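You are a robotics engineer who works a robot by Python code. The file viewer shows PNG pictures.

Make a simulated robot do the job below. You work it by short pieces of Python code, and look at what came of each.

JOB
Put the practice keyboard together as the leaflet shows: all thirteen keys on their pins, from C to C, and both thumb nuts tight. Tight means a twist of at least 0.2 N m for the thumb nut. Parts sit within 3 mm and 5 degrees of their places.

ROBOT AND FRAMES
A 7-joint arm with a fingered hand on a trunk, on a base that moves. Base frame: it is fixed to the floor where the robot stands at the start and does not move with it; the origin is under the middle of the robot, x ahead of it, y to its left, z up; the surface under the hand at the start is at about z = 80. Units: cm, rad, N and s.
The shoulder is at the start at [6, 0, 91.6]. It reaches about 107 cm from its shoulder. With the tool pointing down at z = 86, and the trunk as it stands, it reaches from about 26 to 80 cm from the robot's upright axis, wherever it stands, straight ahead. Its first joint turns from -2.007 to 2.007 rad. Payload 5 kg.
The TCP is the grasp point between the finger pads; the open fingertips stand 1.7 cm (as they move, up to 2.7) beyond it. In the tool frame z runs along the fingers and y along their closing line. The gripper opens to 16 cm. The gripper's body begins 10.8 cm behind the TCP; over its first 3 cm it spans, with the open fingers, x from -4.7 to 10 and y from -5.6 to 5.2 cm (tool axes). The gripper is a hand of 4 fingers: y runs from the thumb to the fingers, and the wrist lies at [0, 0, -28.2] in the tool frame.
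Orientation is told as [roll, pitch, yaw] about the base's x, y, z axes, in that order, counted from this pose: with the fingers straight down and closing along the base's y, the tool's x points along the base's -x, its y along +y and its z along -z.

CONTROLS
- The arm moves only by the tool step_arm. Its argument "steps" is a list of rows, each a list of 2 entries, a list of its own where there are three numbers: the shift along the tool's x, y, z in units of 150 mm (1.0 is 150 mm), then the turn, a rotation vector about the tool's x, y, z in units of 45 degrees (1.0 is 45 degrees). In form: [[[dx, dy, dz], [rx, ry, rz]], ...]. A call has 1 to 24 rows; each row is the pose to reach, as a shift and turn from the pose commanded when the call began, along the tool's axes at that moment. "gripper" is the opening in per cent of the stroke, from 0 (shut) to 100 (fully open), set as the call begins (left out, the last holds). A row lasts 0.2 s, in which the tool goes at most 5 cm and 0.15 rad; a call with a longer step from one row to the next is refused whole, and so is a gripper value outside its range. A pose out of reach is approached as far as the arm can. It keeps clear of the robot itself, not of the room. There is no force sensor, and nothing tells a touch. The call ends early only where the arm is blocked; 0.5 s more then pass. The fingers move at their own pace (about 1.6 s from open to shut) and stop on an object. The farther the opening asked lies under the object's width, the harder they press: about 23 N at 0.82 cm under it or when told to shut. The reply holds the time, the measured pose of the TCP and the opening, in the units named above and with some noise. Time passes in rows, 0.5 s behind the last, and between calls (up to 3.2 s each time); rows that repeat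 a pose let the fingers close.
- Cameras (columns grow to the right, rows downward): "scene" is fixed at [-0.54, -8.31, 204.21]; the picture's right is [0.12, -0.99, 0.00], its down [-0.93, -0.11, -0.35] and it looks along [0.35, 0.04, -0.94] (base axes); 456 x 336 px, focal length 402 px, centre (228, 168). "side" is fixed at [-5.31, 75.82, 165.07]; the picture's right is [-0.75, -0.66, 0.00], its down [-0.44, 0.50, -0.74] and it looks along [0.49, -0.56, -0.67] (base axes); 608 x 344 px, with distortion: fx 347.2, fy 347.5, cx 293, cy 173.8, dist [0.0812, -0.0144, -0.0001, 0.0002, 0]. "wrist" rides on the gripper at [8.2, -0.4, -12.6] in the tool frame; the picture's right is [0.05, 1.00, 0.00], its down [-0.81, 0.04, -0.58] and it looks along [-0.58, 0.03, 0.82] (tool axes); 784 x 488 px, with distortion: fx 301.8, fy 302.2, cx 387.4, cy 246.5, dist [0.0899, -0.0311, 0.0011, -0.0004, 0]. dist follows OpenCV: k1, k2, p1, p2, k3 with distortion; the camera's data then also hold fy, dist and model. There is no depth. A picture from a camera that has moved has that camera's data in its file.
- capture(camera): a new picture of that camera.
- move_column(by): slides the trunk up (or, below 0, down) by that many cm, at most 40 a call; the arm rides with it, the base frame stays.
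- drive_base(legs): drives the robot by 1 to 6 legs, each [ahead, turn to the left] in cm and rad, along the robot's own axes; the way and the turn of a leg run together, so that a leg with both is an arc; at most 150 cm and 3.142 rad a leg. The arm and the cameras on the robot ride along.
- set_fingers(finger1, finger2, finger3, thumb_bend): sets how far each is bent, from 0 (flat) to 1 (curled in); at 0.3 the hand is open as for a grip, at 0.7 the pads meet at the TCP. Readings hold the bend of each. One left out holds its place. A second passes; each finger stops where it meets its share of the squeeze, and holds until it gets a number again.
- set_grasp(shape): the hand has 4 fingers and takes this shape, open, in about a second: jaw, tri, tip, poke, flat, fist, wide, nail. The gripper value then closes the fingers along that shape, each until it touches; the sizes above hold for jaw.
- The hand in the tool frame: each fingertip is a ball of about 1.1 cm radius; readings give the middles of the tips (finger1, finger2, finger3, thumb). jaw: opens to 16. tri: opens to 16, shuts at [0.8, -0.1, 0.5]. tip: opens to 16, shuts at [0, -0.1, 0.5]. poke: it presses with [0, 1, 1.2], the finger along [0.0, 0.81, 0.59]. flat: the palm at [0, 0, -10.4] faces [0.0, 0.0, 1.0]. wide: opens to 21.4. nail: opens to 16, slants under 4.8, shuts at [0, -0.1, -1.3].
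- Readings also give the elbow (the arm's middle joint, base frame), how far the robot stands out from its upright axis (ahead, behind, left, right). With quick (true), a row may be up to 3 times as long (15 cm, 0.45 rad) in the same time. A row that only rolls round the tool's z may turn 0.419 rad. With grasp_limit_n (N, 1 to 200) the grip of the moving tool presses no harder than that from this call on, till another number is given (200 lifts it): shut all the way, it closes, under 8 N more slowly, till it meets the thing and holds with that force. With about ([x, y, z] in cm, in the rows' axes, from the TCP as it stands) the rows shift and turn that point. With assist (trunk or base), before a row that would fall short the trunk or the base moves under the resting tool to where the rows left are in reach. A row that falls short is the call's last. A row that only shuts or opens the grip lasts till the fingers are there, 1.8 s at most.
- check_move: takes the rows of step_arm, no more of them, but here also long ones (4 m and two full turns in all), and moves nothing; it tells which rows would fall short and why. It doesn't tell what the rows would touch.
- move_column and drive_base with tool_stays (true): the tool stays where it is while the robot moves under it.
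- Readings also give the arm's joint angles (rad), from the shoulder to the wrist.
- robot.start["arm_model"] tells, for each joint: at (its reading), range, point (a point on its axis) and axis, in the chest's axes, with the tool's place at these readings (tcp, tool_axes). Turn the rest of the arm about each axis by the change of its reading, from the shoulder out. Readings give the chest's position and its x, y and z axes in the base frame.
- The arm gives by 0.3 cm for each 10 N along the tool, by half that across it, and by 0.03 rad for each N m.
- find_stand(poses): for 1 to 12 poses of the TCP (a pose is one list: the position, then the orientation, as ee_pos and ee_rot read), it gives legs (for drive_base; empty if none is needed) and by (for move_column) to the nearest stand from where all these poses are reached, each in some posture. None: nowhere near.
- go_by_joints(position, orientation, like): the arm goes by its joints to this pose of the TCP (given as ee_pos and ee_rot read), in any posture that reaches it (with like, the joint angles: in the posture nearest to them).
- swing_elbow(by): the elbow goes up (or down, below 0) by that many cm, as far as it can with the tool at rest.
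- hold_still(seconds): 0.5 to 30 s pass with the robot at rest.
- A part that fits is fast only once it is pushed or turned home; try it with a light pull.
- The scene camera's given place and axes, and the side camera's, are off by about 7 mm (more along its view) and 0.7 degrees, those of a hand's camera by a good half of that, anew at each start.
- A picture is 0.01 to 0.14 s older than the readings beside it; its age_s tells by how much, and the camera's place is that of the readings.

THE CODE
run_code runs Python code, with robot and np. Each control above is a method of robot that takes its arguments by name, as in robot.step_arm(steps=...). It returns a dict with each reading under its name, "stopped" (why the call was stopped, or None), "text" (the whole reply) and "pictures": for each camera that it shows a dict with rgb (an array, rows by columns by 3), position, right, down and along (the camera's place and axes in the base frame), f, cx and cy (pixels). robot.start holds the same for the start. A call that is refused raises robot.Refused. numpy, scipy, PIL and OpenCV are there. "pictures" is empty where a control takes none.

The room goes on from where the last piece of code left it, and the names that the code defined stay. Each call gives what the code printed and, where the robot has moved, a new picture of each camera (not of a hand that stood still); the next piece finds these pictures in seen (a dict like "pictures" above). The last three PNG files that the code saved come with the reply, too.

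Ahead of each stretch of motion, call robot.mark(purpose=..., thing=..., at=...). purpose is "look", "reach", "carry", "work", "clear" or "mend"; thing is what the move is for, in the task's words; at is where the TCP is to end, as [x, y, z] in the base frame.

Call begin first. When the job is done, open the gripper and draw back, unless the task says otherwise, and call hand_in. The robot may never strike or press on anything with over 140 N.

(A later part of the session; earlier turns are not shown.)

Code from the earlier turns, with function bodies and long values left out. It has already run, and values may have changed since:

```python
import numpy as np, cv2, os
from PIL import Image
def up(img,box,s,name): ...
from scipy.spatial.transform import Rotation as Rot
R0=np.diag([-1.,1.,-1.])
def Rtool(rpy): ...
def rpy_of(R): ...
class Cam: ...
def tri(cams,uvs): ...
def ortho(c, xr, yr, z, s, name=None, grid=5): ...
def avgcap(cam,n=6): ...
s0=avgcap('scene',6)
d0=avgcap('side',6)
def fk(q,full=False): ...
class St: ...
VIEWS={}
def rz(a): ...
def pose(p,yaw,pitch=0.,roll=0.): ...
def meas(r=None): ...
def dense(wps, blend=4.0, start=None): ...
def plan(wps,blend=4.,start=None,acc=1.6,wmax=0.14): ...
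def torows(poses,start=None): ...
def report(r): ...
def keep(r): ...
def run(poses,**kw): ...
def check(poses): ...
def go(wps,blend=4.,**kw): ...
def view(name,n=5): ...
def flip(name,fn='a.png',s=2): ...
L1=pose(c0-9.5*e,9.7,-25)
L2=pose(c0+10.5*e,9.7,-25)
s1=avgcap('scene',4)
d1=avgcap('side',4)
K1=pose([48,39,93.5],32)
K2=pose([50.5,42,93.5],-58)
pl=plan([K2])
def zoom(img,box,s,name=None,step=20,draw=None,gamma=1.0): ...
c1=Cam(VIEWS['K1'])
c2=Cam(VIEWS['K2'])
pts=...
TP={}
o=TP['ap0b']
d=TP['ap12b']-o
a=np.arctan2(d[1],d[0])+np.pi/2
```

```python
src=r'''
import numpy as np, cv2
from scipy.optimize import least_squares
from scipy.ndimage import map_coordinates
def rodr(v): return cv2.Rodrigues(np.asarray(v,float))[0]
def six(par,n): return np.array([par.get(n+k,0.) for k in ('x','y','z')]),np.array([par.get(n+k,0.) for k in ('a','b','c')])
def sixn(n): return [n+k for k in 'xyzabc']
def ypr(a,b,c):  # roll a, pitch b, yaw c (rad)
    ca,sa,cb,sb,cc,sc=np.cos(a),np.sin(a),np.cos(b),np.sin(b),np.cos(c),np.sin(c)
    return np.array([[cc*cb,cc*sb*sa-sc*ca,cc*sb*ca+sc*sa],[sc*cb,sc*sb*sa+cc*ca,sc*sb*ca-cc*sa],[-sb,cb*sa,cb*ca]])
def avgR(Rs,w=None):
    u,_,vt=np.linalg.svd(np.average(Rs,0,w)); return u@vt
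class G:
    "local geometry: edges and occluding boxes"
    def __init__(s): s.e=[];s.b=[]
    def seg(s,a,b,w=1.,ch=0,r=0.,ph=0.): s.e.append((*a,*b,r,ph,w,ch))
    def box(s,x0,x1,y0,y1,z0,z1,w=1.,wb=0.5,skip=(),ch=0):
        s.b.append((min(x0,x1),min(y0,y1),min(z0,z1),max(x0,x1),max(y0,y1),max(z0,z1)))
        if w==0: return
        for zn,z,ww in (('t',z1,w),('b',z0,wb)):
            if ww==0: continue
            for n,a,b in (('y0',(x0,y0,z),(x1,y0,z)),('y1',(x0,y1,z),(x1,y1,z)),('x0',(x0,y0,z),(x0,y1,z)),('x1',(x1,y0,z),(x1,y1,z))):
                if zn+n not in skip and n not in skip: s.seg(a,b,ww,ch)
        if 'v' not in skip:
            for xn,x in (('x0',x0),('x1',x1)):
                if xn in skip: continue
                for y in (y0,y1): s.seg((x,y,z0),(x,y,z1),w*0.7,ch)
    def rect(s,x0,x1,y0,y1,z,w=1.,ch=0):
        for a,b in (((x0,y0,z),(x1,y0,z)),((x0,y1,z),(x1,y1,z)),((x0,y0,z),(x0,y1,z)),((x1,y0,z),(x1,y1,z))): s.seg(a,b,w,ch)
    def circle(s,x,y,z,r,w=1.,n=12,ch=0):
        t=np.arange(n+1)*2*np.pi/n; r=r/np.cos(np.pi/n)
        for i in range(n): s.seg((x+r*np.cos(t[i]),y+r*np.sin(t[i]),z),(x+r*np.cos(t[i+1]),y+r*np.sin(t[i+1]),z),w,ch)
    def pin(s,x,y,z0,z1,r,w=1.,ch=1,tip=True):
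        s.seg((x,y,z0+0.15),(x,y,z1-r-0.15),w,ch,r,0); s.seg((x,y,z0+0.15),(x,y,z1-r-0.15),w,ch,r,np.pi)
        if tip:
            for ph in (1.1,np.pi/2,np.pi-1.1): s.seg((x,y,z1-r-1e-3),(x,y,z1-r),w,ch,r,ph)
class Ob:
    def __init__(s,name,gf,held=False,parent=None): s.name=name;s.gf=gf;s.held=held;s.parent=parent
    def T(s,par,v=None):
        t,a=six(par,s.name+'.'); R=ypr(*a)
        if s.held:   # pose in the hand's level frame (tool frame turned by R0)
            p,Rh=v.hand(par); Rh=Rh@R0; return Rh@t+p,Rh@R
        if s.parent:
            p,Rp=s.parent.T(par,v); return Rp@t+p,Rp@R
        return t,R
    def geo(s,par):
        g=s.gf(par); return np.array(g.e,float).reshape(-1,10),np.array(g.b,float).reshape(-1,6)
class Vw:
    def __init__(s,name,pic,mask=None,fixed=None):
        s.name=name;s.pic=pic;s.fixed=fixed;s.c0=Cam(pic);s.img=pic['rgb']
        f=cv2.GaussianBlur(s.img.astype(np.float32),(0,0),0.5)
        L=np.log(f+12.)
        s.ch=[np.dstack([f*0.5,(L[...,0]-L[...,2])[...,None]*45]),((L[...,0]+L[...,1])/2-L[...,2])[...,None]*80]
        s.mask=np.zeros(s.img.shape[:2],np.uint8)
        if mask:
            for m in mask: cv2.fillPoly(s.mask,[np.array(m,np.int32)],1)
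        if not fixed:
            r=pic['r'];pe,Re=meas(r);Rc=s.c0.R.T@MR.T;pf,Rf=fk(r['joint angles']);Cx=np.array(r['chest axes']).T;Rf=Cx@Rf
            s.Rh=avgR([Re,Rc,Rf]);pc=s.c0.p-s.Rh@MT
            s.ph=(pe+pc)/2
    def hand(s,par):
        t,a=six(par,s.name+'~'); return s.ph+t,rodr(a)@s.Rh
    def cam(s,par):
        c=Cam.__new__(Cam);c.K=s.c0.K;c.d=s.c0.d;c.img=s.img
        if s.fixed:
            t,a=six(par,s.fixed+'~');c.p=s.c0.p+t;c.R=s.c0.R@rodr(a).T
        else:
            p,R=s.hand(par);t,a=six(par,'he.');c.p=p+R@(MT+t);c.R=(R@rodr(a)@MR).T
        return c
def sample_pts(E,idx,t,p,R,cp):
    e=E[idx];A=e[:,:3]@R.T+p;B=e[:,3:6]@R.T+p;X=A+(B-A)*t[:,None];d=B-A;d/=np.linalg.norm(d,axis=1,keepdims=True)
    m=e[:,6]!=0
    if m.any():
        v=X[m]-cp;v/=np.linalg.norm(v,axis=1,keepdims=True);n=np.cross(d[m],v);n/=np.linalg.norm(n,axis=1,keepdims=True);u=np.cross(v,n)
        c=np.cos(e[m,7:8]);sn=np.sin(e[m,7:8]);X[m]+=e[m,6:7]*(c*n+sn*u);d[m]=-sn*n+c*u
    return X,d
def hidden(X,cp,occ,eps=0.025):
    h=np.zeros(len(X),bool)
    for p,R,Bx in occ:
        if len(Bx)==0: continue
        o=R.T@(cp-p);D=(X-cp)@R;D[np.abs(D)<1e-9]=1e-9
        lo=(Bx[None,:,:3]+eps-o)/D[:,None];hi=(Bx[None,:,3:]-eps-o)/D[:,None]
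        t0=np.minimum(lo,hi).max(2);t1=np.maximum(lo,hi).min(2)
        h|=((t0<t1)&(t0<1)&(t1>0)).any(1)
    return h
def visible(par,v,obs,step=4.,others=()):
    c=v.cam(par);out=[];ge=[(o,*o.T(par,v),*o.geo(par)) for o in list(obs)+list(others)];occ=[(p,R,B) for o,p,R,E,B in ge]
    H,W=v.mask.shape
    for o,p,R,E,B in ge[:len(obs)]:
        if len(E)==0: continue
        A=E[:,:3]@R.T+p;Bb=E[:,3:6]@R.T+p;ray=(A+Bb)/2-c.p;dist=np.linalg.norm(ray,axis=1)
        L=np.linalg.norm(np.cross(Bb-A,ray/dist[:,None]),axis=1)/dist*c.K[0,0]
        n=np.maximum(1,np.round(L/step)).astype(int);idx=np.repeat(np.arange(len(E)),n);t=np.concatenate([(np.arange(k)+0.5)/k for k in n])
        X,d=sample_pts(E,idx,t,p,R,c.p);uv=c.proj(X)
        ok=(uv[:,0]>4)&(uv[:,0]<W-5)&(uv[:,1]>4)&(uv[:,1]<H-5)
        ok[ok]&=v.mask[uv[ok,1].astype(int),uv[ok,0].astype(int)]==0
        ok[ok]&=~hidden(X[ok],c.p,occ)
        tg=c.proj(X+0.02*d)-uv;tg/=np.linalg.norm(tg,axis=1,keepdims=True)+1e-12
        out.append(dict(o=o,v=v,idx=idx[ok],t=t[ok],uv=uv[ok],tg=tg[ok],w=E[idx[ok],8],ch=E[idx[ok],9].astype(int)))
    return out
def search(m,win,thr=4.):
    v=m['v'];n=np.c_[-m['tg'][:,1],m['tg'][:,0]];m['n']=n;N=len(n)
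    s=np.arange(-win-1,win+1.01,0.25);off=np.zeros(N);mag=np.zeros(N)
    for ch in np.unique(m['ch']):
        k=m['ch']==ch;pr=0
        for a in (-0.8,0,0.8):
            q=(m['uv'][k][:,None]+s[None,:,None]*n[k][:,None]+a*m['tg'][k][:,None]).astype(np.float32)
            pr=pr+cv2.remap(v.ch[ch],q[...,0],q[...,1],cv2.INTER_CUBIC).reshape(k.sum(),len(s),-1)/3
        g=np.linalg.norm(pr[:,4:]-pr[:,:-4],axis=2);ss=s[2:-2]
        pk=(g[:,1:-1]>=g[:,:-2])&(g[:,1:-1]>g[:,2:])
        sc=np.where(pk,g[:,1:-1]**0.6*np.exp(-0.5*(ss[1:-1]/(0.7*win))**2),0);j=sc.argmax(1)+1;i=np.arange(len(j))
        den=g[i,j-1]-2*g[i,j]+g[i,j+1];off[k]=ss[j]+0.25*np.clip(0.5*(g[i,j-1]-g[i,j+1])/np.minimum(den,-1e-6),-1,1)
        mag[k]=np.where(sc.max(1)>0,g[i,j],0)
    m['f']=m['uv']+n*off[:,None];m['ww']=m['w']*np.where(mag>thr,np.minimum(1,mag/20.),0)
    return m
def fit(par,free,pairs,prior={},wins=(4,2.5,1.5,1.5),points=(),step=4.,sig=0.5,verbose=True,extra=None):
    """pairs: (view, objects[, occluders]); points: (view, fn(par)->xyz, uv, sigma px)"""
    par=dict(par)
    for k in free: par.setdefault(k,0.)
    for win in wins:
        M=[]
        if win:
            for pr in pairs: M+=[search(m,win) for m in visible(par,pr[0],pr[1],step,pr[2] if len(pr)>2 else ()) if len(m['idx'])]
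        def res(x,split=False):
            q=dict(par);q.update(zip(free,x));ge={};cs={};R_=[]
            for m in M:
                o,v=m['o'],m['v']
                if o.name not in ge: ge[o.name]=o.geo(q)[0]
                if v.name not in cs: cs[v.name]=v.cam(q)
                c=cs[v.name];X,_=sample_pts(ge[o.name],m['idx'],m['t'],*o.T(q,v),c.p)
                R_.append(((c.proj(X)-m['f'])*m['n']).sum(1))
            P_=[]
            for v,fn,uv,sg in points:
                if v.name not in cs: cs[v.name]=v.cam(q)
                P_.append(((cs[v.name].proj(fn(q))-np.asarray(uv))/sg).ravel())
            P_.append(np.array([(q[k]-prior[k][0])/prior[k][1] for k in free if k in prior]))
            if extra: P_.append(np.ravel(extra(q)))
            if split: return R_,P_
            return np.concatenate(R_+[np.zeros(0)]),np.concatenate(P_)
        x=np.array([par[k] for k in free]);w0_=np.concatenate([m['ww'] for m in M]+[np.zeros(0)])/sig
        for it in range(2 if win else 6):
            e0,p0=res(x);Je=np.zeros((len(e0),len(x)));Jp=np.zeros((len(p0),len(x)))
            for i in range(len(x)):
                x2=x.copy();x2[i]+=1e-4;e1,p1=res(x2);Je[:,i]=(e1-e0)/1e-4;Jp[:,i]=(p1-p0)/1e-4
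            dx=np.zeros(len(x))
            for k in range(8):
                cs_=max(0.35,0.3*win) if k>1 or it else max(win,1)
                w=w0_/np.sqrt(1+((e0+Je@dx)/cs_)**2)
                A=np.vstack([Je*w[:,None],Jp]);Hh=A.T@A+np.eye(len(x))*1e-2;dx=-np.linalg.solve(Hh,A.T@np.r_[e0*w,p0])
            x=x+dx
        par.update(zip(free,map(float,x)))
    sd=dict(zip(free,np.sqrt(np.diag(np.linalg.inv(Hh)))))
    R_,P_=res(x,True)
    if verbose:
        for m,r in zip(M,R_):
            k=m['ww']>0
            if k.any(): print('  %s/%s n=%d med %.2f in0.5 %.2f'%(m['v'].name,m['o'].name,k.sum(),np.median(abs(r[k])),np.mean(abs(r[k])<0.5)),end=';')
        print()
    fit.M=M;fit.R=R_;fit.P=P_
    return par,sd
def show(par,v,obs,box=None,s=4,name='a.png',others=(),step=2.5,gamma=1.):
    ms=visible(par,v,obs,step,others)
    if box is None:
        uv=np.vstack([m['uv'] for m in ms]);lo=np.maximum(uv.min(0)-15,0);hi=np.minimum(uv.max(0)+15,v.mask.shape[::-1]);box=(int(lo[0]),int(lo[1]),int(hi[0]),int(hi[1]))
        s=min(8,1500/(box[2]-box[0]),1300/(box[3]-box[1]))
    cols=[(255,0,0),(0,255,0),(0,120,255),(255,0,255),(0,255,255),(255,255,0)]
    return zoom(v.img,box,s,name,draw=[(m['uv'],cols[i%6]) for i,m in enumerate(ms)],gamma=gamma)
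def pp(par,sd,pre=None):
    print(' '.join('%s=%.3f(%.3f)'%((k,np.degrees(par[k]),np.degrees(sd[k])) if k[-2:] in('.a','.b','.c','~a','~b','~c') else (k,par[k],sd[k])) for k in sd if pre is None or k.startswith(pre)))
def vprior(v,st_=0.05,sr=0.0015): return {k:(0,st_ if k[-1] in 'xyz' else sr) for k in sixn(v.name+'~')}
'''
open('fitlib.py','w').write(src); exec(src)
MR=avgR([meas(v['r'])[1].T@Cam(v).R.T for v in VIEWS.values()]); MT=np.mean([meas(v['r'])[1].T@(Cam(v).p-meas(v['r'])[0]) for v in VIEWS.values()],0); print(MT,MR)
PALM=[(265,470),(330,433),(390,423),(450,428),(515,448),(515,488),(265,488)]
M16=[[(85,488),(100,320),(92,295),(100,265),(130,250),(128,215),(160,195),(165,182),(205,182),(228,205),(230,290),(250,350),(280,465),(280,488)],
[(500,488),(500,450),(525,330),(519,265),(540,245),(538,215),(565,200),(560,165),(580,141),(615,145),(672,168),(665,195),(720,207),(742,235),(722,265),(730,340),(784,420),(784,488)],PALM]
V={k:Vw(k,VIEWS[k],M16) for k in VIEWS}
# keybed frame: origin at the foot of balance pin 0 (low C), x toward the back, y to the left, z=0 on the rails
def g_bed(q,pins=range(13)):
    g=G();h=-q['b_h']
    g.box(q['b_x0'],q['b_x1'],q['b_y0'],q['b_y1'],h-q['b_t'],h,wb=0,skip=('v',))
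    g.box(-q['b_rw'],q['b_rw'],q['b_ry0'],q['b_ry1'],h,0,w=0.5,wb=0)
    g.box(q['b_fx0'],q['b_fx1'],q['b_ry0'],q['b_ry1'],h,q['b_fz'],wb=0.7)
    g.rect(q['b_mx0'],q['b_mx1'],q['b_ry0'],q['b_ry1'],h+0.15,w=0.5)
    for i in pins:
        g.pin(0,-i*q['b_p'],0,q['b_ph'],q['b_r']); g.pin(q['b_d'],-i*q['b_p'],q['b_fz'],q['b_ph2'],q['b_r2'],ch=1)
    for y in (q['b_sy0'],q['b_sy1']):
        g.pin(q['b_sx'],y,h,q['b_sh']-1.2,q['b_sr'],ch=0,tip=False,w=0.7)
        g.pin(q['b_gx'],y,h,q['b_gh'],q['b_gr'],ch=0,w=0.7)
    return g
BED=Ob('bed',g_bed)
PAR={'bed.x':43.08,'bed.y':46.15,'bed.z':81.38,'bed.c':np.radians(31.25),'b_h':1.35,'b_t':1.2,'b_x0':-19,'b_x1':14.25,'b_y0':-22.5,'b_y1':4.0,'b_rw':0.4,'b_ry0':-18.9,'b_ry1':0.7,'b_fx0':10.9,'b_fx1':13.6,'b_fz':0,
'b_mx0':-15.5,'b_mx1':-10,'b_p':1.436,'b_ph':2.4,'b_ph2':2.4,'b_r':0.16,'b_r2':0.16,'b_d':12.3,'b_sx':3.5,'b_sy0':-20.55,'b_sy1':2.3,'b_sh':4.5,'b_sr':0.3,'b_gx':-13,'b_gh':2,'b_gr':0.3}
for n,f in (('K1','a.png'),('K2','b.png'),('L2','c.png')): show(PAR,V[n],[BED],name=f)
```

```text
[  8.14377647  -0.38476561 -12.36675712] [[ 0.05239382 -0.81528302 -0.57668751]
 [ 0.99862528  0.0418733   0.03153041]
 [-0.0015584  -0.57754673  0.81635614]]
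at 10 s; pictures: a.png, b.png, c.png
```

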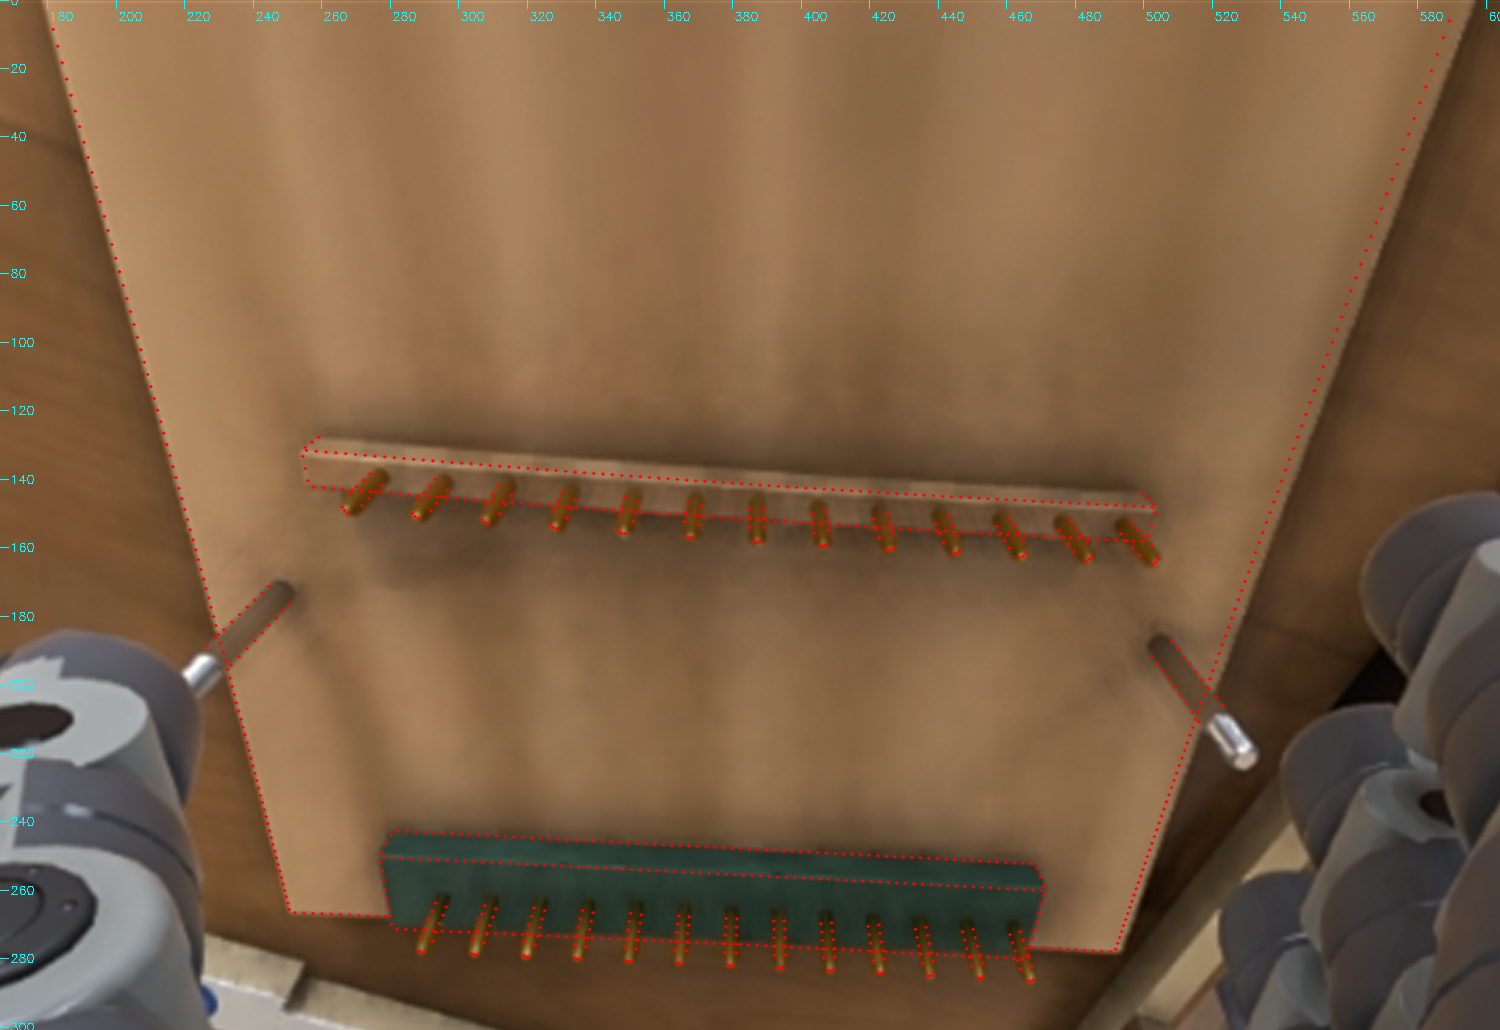

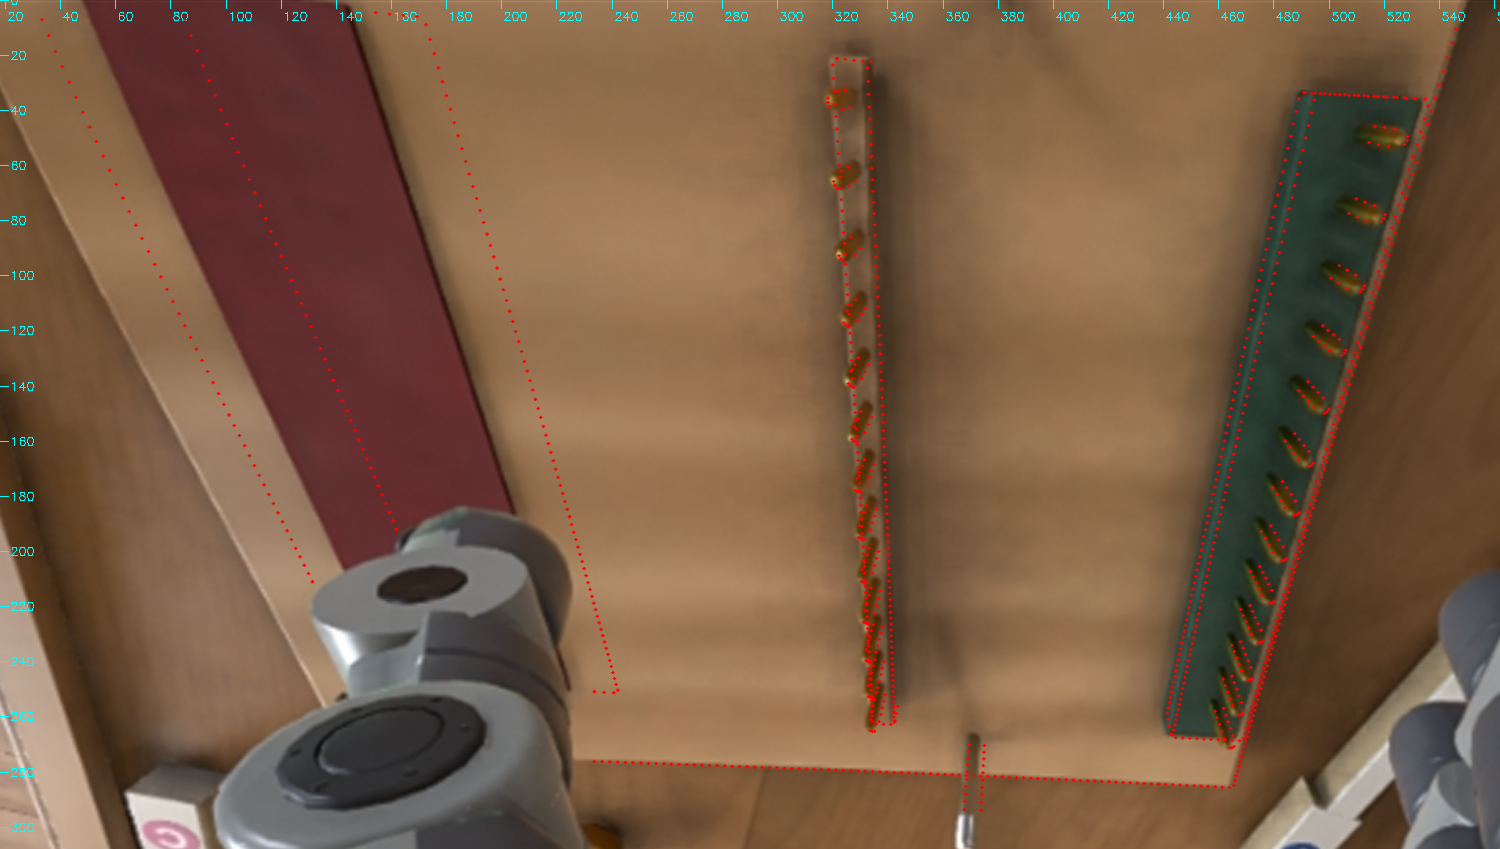

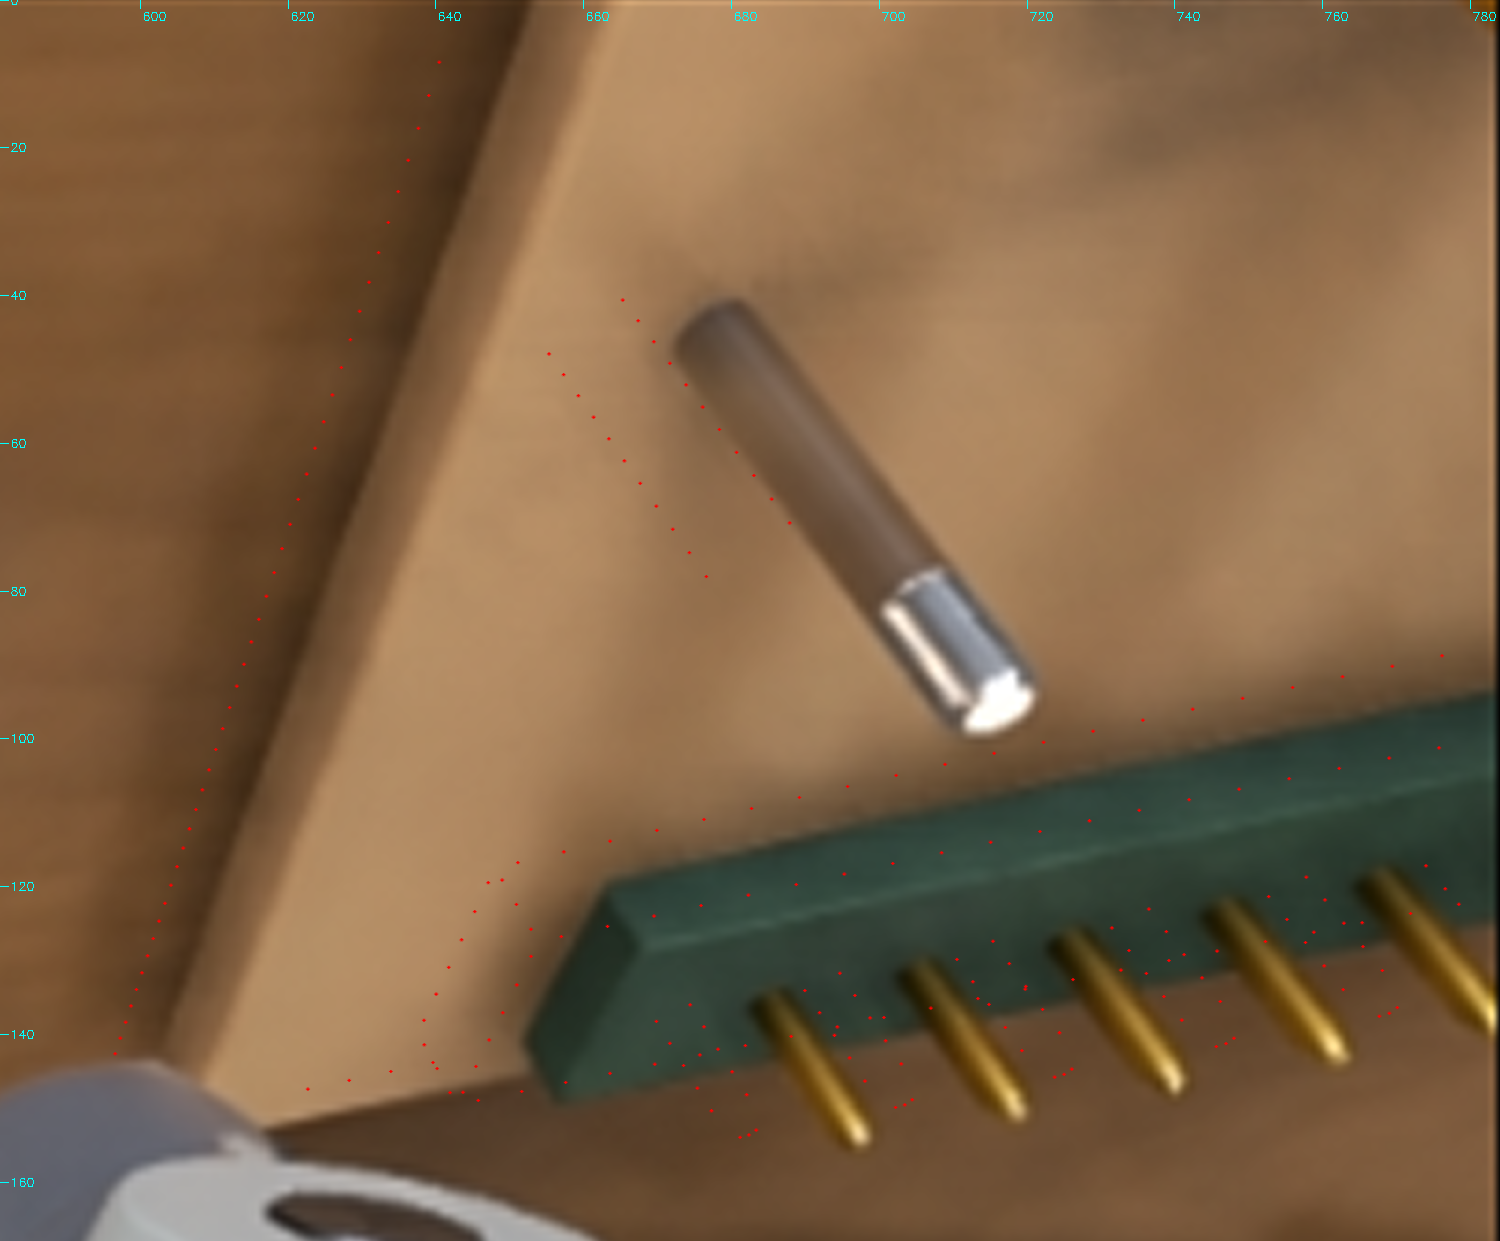

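```python
V['sc1']=Vw('sc1',s1,None,'scene'); V['sd0']=Vw('sd0',d0,None,'side'); V['sc0']=Vw('sc0',s0,None,'scene'); V['sd1']=Vw('sd1',d1,None,'side')
def on(o,f):
    def fn(q):
        p,R=o.T(q); return R@np.array(f(q),float)+p
    return fn
BP={'bedBR':lambda q:(q['b_x1'],q['b_y0'],-q['b_h']),'bedBL':lambda q:(q['b_x1'],q['b_y1'],-q['b_h']),'bedFR':lambda q:(q['b_x0'],q['b_y0'],-q['b_h']),'bedFL':lambda q:(q['b_x0'],q['b_y1'],-q['b_h']),
'feltFRt':lambda q:(q['b_fx0'],q['b_ry0'],0),'feltFLt':lambda q:(q['b_fx0'],q['b_ry1'],0),'feltFLb':lambda q:(q['b_fx0'],q['b_ry1'],-q['b_h']),'feltFRb':lambda q:(q['b_fx0'],q['b_ry0'],-q['b_h']),
'feltBRt':lambda q:(q['b_fx1'],q['b_ry0'],0),'feltBRb':lambda q:(q['b_fx1'],q['b_ry0'],-q['b_h']),
'railFLt':lambda q:(-q['b_rw'],q['b_ry1'],0),'studRb':lambda q:(q['b_sx'],q['b_sy0'],-q['b_h']),'studRt':lambda q:(q['b_sx'],q['b_sy0'],q['b_sh']),'studLb':lambda q:(q['b_sx'],q['b_sy1'],-q['b_h']),'studLt':lambda q:(q['b_sx'],q['b_sy1'],q['b_sh']),
'pegLb':lambda q:(q['b_gx'],q['b_sy1'],-q['b_h']),'pegRb':lambda q:(q['b_gx'],q['b_sy0'],-q['b_h']),'pegLt':lambda q:(q['b_gx'],q['b_sy1'],q['b_gh']),'pegRt':lambda q:(q['b_gx'],q['b_sy0'],q['b_gh'])}
for i in (0,8,12):
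    BP['bp%db'%i]=lambda q,i=i:(q['b_d'],-i*q['b_p'],0);BP['bp%dt'%i]=lambda q,i=i:(q['b_d'],-i*q['b_p'],q['b_ph']-0.1)
    BP['ap%db'%i]=lambda q,i=i:(0,-i*q['b_p'],0);BP['ap%dt'%i]=lambda q,i=i:(0,-i*q['b_p'],q['b_ph']-0.1)
PT=[]
for k,(a,b) in pts.items(): PT+=[(V['K1'],on(BED,BP[k]),a,0.5),(V['K2'],on(BED,BP[k]),b,0.5)]
for n,d in {'K1':{'bedBL':(493.6,278),'studLb':(504.8,188.6),'studLt':(529.4,221.4),'feltBRt':(280,269.6)},'K2':{'studRt':(367.8,308.6)},
 'L2':{'studRb':(677.7,45.6),'studRt':(716.4,95.2),'feltFRt':(667.7,128.2),'feltFRb':(663.6,119.8),'feltBRt':(656.8,149.4),'feltBRb':(651.8,141.2),'bp12b':(685.3,135.8),'bp12t':(697.7,154.1),'bp8b':(767.9,119.4)},
 'sc1':{'bedFL':(84.5,211.5),'bedFR':(160.5,179.5),'bedBR':(125,97),'bedBL':(53.5,125.5)},
 'sd0':{'bedFL':(299,288),'bedFR':(311,215),'bedBR':(209.7,203),'bedBL':(177,270.5),'pegLb':(280.5,279.8),'pegLt':(280,272),'pegRb':(293.7,217),'pegRt':(294,209.7),'studLb':(215.3,270.3),'studRb':(238.3,210)}}.items():
    for k,uv in d.items(): PT.append((V[n],on(BED,BP[k]),uv,0.6))
def g_leaf(q):
    g=G();g.rect(0,q['l_h'],-q['l_w']/2,q['l_w']/2,0);return g
LEAF=Ob('leaf',g_leaf)
PAR.update({'leaf.x':64.5,'leaf.y':0.6,'leaf.z':79.3,'leaf.b':-np.radians(61),'leaf.c':np.radians(9.7),'l_h':29.7,'l_w':42})
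LP={'TL':lambda q:(q['l_h'],q['l_w']/2,0),'TR':lambda q:(q['l_h'],-q['l_w']/2,0),'BL':lambda q:(0,q['l_w']/2,0),'BR':lambda q:(0,-q['l_w']/2,0)}
for n,d in {'sc0':{'TL':(149.6,30.2),'TR':(290.6,24.2),'BR':(285,110.7),'BL':(162.8,116.6)},'sd0':{'TL':(207.3,110.5),'TR':(281.3,60.3),'BR':(312.6,129),'BL':(252.6,189)},
 'L1':{'BR':(224.5,42),'BL':(753,75)},'L2':{'BL':(505.5,63),'TL':(487.5,433.5)},'K1':{'BL':(107,134)},'K2':{'BL':(354.5,327.5)},'w0':{'BR':(441.8,272.5)}}.items():
    for k,uv in d.items(): PT.append((V[n],on(LEAF,LP[k]),uv,1.))
HE=sixn('he.');PRI={k:(0,0.4 if k[-1] in 'xyz' else 0.008) for k in HE}
FX=sixn('scene~')+sixn('side~');PRI.update({k:(0,1. if k[-1] in 'xyz' else 0.013) for k in FX})
def vfree(names):
    f=[]
    for n in names: PRI.update(vprior(V[n]));f+=sixn(n+'~')
    return f
W5=['w0','L1','L2','K1','K2']
free=HE+FX+vfree(W5)+['bed.x','bed.y','bed.z','bed.c','b_h','b_x0','b_x1','b_y0','b_y1','b_ry0','b_ry1','b_fx0','b_fx1','b_p','b_ph','b_d','b_sx','b_sy0','b_sy1','b_sh','b_gx','b_gh','leaf.x','leaf.y','leaf.z','leaf.b','leaf.c','l_h','l_w']
PAR,sd=fit(PAR,free,[],PRI,wins=(0,),points=PT);pp(PAR,sd)
print([ (p[0].name,np.round(r*p[3],1).tolist()) for p,r in zip(PT,fit.P) if abs(r*p[3]).max()>0.8])
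print(V['K2'].cam(PAR).onz([(52,0),(146,0)],PAR['bed.z']-PAR['b_h']+0.15))
```

```text
he.x=-0.304(0.081) he.y=-0.010(0.073) he.z=-0.422(0.207) he.a=0.017(0.104) he.b=-0.258(0.118) he.c=-0.173(0.131) scene~x=-0.449(0.761) scene~y=-0.330(0.697) scene~z=0.164(0.552) scene~a=-0.097(0.275) scene~b=0.291(0.337) scene~c=-0.480(0.222) side~x=0.122(0.516) side~y=-0.100(0.481) side~z=-0.368(0.628) side~a=0.032(0.288) side~b=0.097(0.321) side~c=-0.409(0.207) w0~x=0.018(0.049) w0~y=0.003(0.049) w0~z=0.016(0.049) w0~a=0.011(0.084) w0~b=-0.039(0.084) w0~c=-0.006(0.085) L1~x=-0.023(0.046) L1~y=-0.016(0.047) L1~z=-0.029(0.048) L1~a=-0.028(0.080) L1~b=0.020(0.084) L1~c=-0.016(0.080) L2~x=0.015(0.045) L2~y=0.014(0.046) L2~z=0.002(0.046) L2~a=-0.007(0.077) L2~b=0.001(0.081) L2~c=-0.033(0.078) K1~x=-0.001(0.049) K1~y=0.008(0.049) K1~z=-0.006(0.038) K1~a=0.003(0.080) K1~b=0.036(0.080) K1~c=-0.038(0.069) K2~x=-0.007(0.050) K2~y=-0.008(0.049) K2~z=0.019(0.038) K2~a=-0.009(0.082) K2~b=-0.023(0.081) K2~c=0.082(0.067) bed.x=43.347(0.067) bed.y=45.893(0.061) bed.z=82.940(0.239) bed.c=31.367(0.139) b_h=1.120(0.035) b_x0=-19.685(0.152) b_x1=13.505(0.058) b_y0=-21.419(0.079) b_y1=3.962(0.063) b_ry0=-18.096(0.062) b_ry1=0.654(0.016) b_fx0=10.337(0.039) b_fx1=12.841(0.060) b_p=1.373(0.005) b_ph=2.391(0.032) b_d=11.741(0.044) b_sx=3.303(0.027) b_sy0=-19.630(0.065) b_sy1=2.200(0.039) b_sh=4.479(0.050) b_gx=-14.495(0.149) b_gh=2.362(0.234) leaf.x=64.129(0.103) leaf.y=-0.321(0.077) leaf.z=80.378(0.228) leaf.b=-59.831(0.372) leaf.c=9.453(0.149) l_h=30.141(0.133) l_w=42.190(0.101)
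[('K2', [0.1, 1.0]), ('L2', [1.0, 0.1]), ('sd0', [-0.1, -0.9]), ('sd0', [-0.7, 1.0]), ('K1', [-1.2, 0.4]), ('K2', [0.7, -1.1]), ('w0', [0.1, 1.5])]
[[29.08464917 37.69518055 81.97004129]
 [33.71040739 40.93006274 81.97004129]]
at 10 s; pictures: none, as the robot has not moved
```

```python
def orthoV(n,xr,yr,z,s,name,par=None,grid=5): return ortho(V[n].cam(par or PAR),xr,yr,z,s,name,grid)
orthoV('w0',(30,75),(-50,8),82.4,26,'a.png')
orthoV('sc1',(20,95),(-68,68),82.4,11.5,'b.png')
zoom(V['w0'].img,(230,60,440,320),5.5,'c.png')
```

```text
at 10 s; pictures: a.png, b.png, c.png
```

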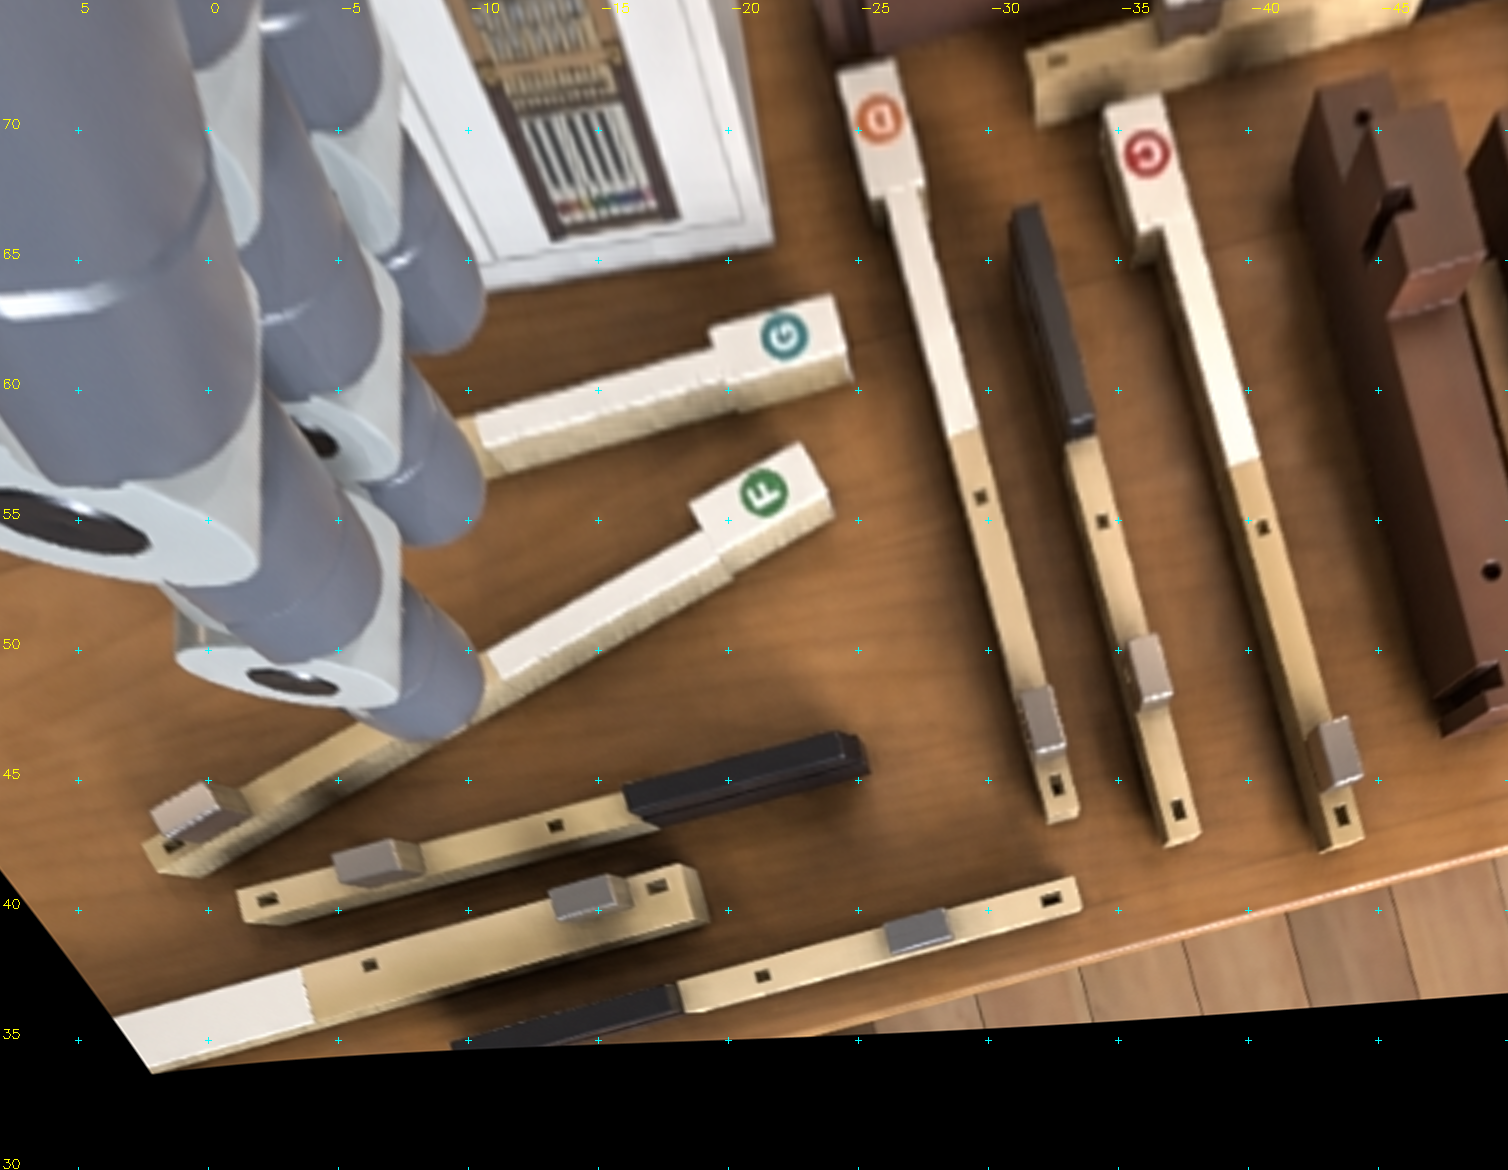

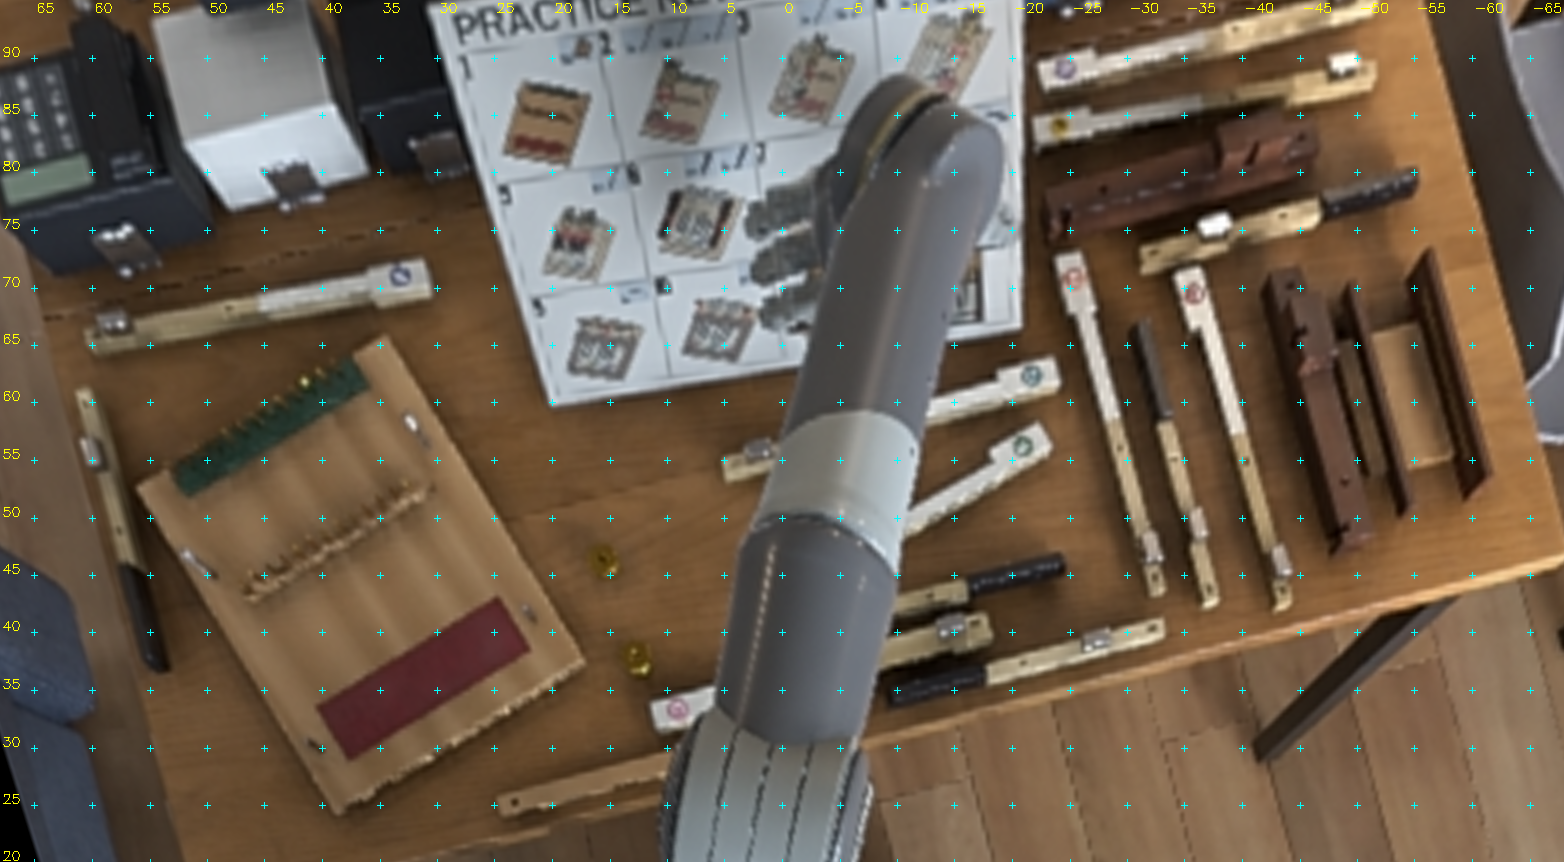

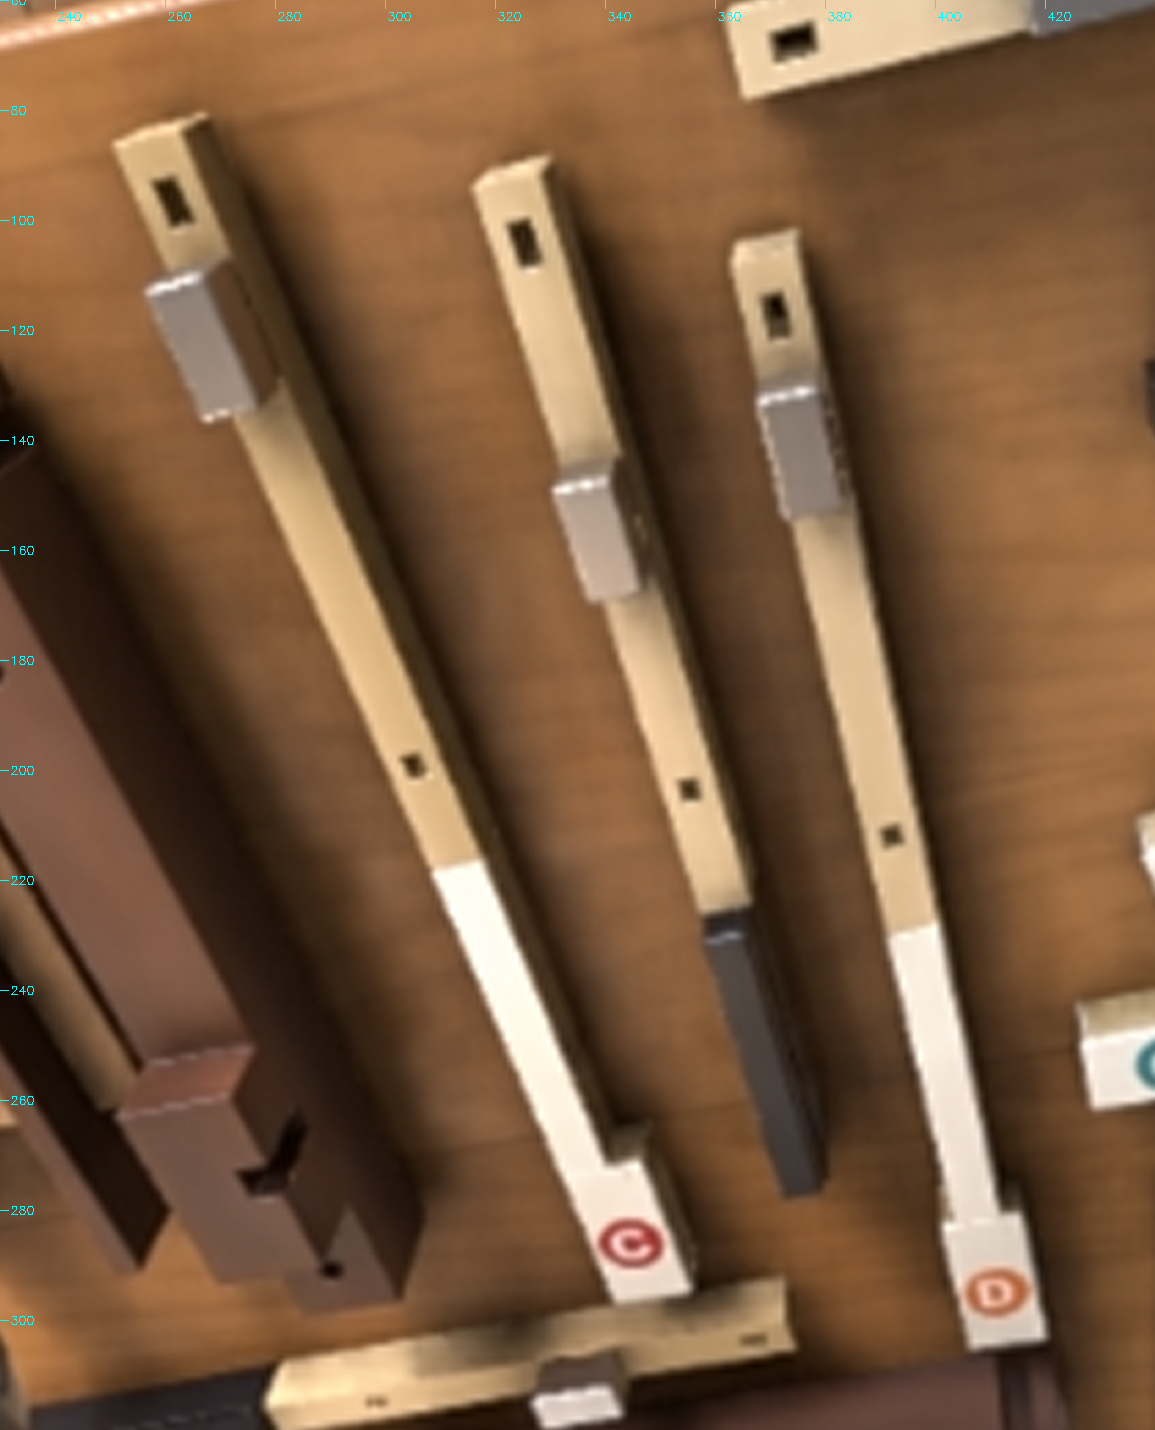

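```python
WK=['C','D','E','F','G','A','B','C2']; WI=dict(zip(WK,[0,2,4,5,7,9,11,12]))
def g_key(name):
    def gf(q):
        g=G();w=q['k_w']/2;H=q['k_H'];p=q['b_p'];Wd=12*p/7;ww=q['k_ww']/2
        if name in WI:
            k=WK.index(name);c=p/2-(k+0.5)*Wd+WI[name]*p;y0=c-q['k_hw']/2;y1=c+q['k_hw']/2
            Hc=H+q['k_cov']
            if name=='C2':
                g.box(q['k_xw'],q['k_xb'],y0,y1,0,H,skip=('x0',));g.box(q['k_xf'],q['k_xw'],y0,y1,0,Hc,skip=('bx1',))
            else:
                g.box(q['k_xw'],q['k_xb'],-w,w,0,H,skip=('x0',));g.box(q['k_xh'],q['k_xw'],-w,w,0,Hc,skip=('x0','bx1','v'))
                g.box(q['k_xf'],q['k_xh'],y0,y1,0,Hc,skip=('tx1',))
                if y1>w+0.2:g.seg((q['k_xh'],w,Hc),(q['k_xh'],y1,Hc))
                if y0<-w-0.2:g.seg((q['k_xh'],-w,Hc),(q['k_xh'],y0,Hc))
            g.box(q['k_wx'],q['k_wx']+q['k_wl'],-ww,ww,H,H+q['k_wh'],w=0.6,wb=0.3)
        else:
            g.box(q['k_bx1'],q['k_xb'],-w,w,0,H,skip=('x0',));g.box(q['k_bx0'],q['k_bx1'],-w,w,0,H,w=0.6,skip=('x1',))
            g.box(q['k_bx2'],q['k_bx1'],-q['k_bw']/2,q['k_bw']/2,H,H+q['k_bh'],wb=0,w=0.8)
            g.box(q['k_wxb'],q['k_wxb']+q['k_wl'],-ww,ww,H,H+q['k_wh'],w=0.6,wb=0.3)
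        h=q['k_hole']/2
        g.rect(-q['k_holel']/2,q['k_holel']/2,-h,h,H,w=1.5);g.rect(q['b_d']-q['k_slot']/2,q['b_d']+q['k_slot']/2,-h,h,H,w=1.5)
        return g
    return gf
BK=['k1','k2','k3','k4','k5']
KEY={n:Ob(n,g_key(n)) for n in WK+BK}
for o in list(KEY.values()):
    pass
PAR.update(k_w=1.2,k_H=2.0,k_cov=0.0,k_ww=1.0,k_hw=2.2,k_xw=-2.65,k_xb=12.9,k_xf=-17.4,k_xh=-12.6,k_wx=7.4,k_wxb=4.3,k_wl=2.4,k_wh=1.3,k_bx1=-3.0,k_bx0=-12.3,k_bx2=-12.0,k_bw=0.95,k_bh=1.1,k_hole=0.45,k_holel=0.45,k_slot=0.75,tz=80.0)
class TOb(Ob):
    def T(s,par,v=None):
        t,a=six(par,s.name+'.');t[2]+=par['tz'];return t,ypr(*a)
KEY={n:TOb(n,g_key(n)) for n in WK+BK}
def initkey(n,hole,slot,vn,zsrc=82.4,z=82.0):
    c=V[vn].cam(PAR);a,b=[c.onz(c.proj([*x,zsrc]),z) for x in (hole,slot)]
    yaw=np.arctan2(*(b-a)[1::-1]);m=(a+b)/2-PAR['b_d']/2*np.array([np.cos(yaw),np.sin(yaw),0])
    PAR.update({n+'.x':m[0],n+'.y':m[1],n+'.c':yaw})
for n,h,s_ in [('C',(54.73,-40.58),(43.6,-43.6)),('D',(55.9,-29.7),(44.77,-32.65)),('k1',(54.9,-34.4),(43.85,-37.35)),('k2',(43.2,-13.4),(40.4,-2.27)),('k3',(37.46,-21.35),(40.4,-32.4)),('C2',(37.9,-6.23),(40.9,-17.27)),('F',(48.15,-8.6),(42.4,1.35)),('G',(58.1,-7.4),(55.1,3.7))]: initkey(n,h,s_,'w0')
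for n,h,s_ in [('A',(68.1,48.3),(66.1,59.7)),('k5',(48.6,57.5),(59.8,60.6)),('k4',(76.6,-43),(73.2,-32)),('E',(86.2,-38.5),(88.8,-49.8)),('B',(91.8,-38.6),(94.6,-50))]: initkey(n,h,s_,'sc1')
allk=list(KEY.values())
show(PAR,V['w0'],allk,(230,0,784,400),2.8,'a.png');show(PAR,V['K1'],[KEY['A'],KEY['k5']],name='b.png');show(PAR,V['L1'],allk,(0,0,260,240),5,'c.png')
```

```text
at 10 s; pictures: a.png, b.png, c.png
```

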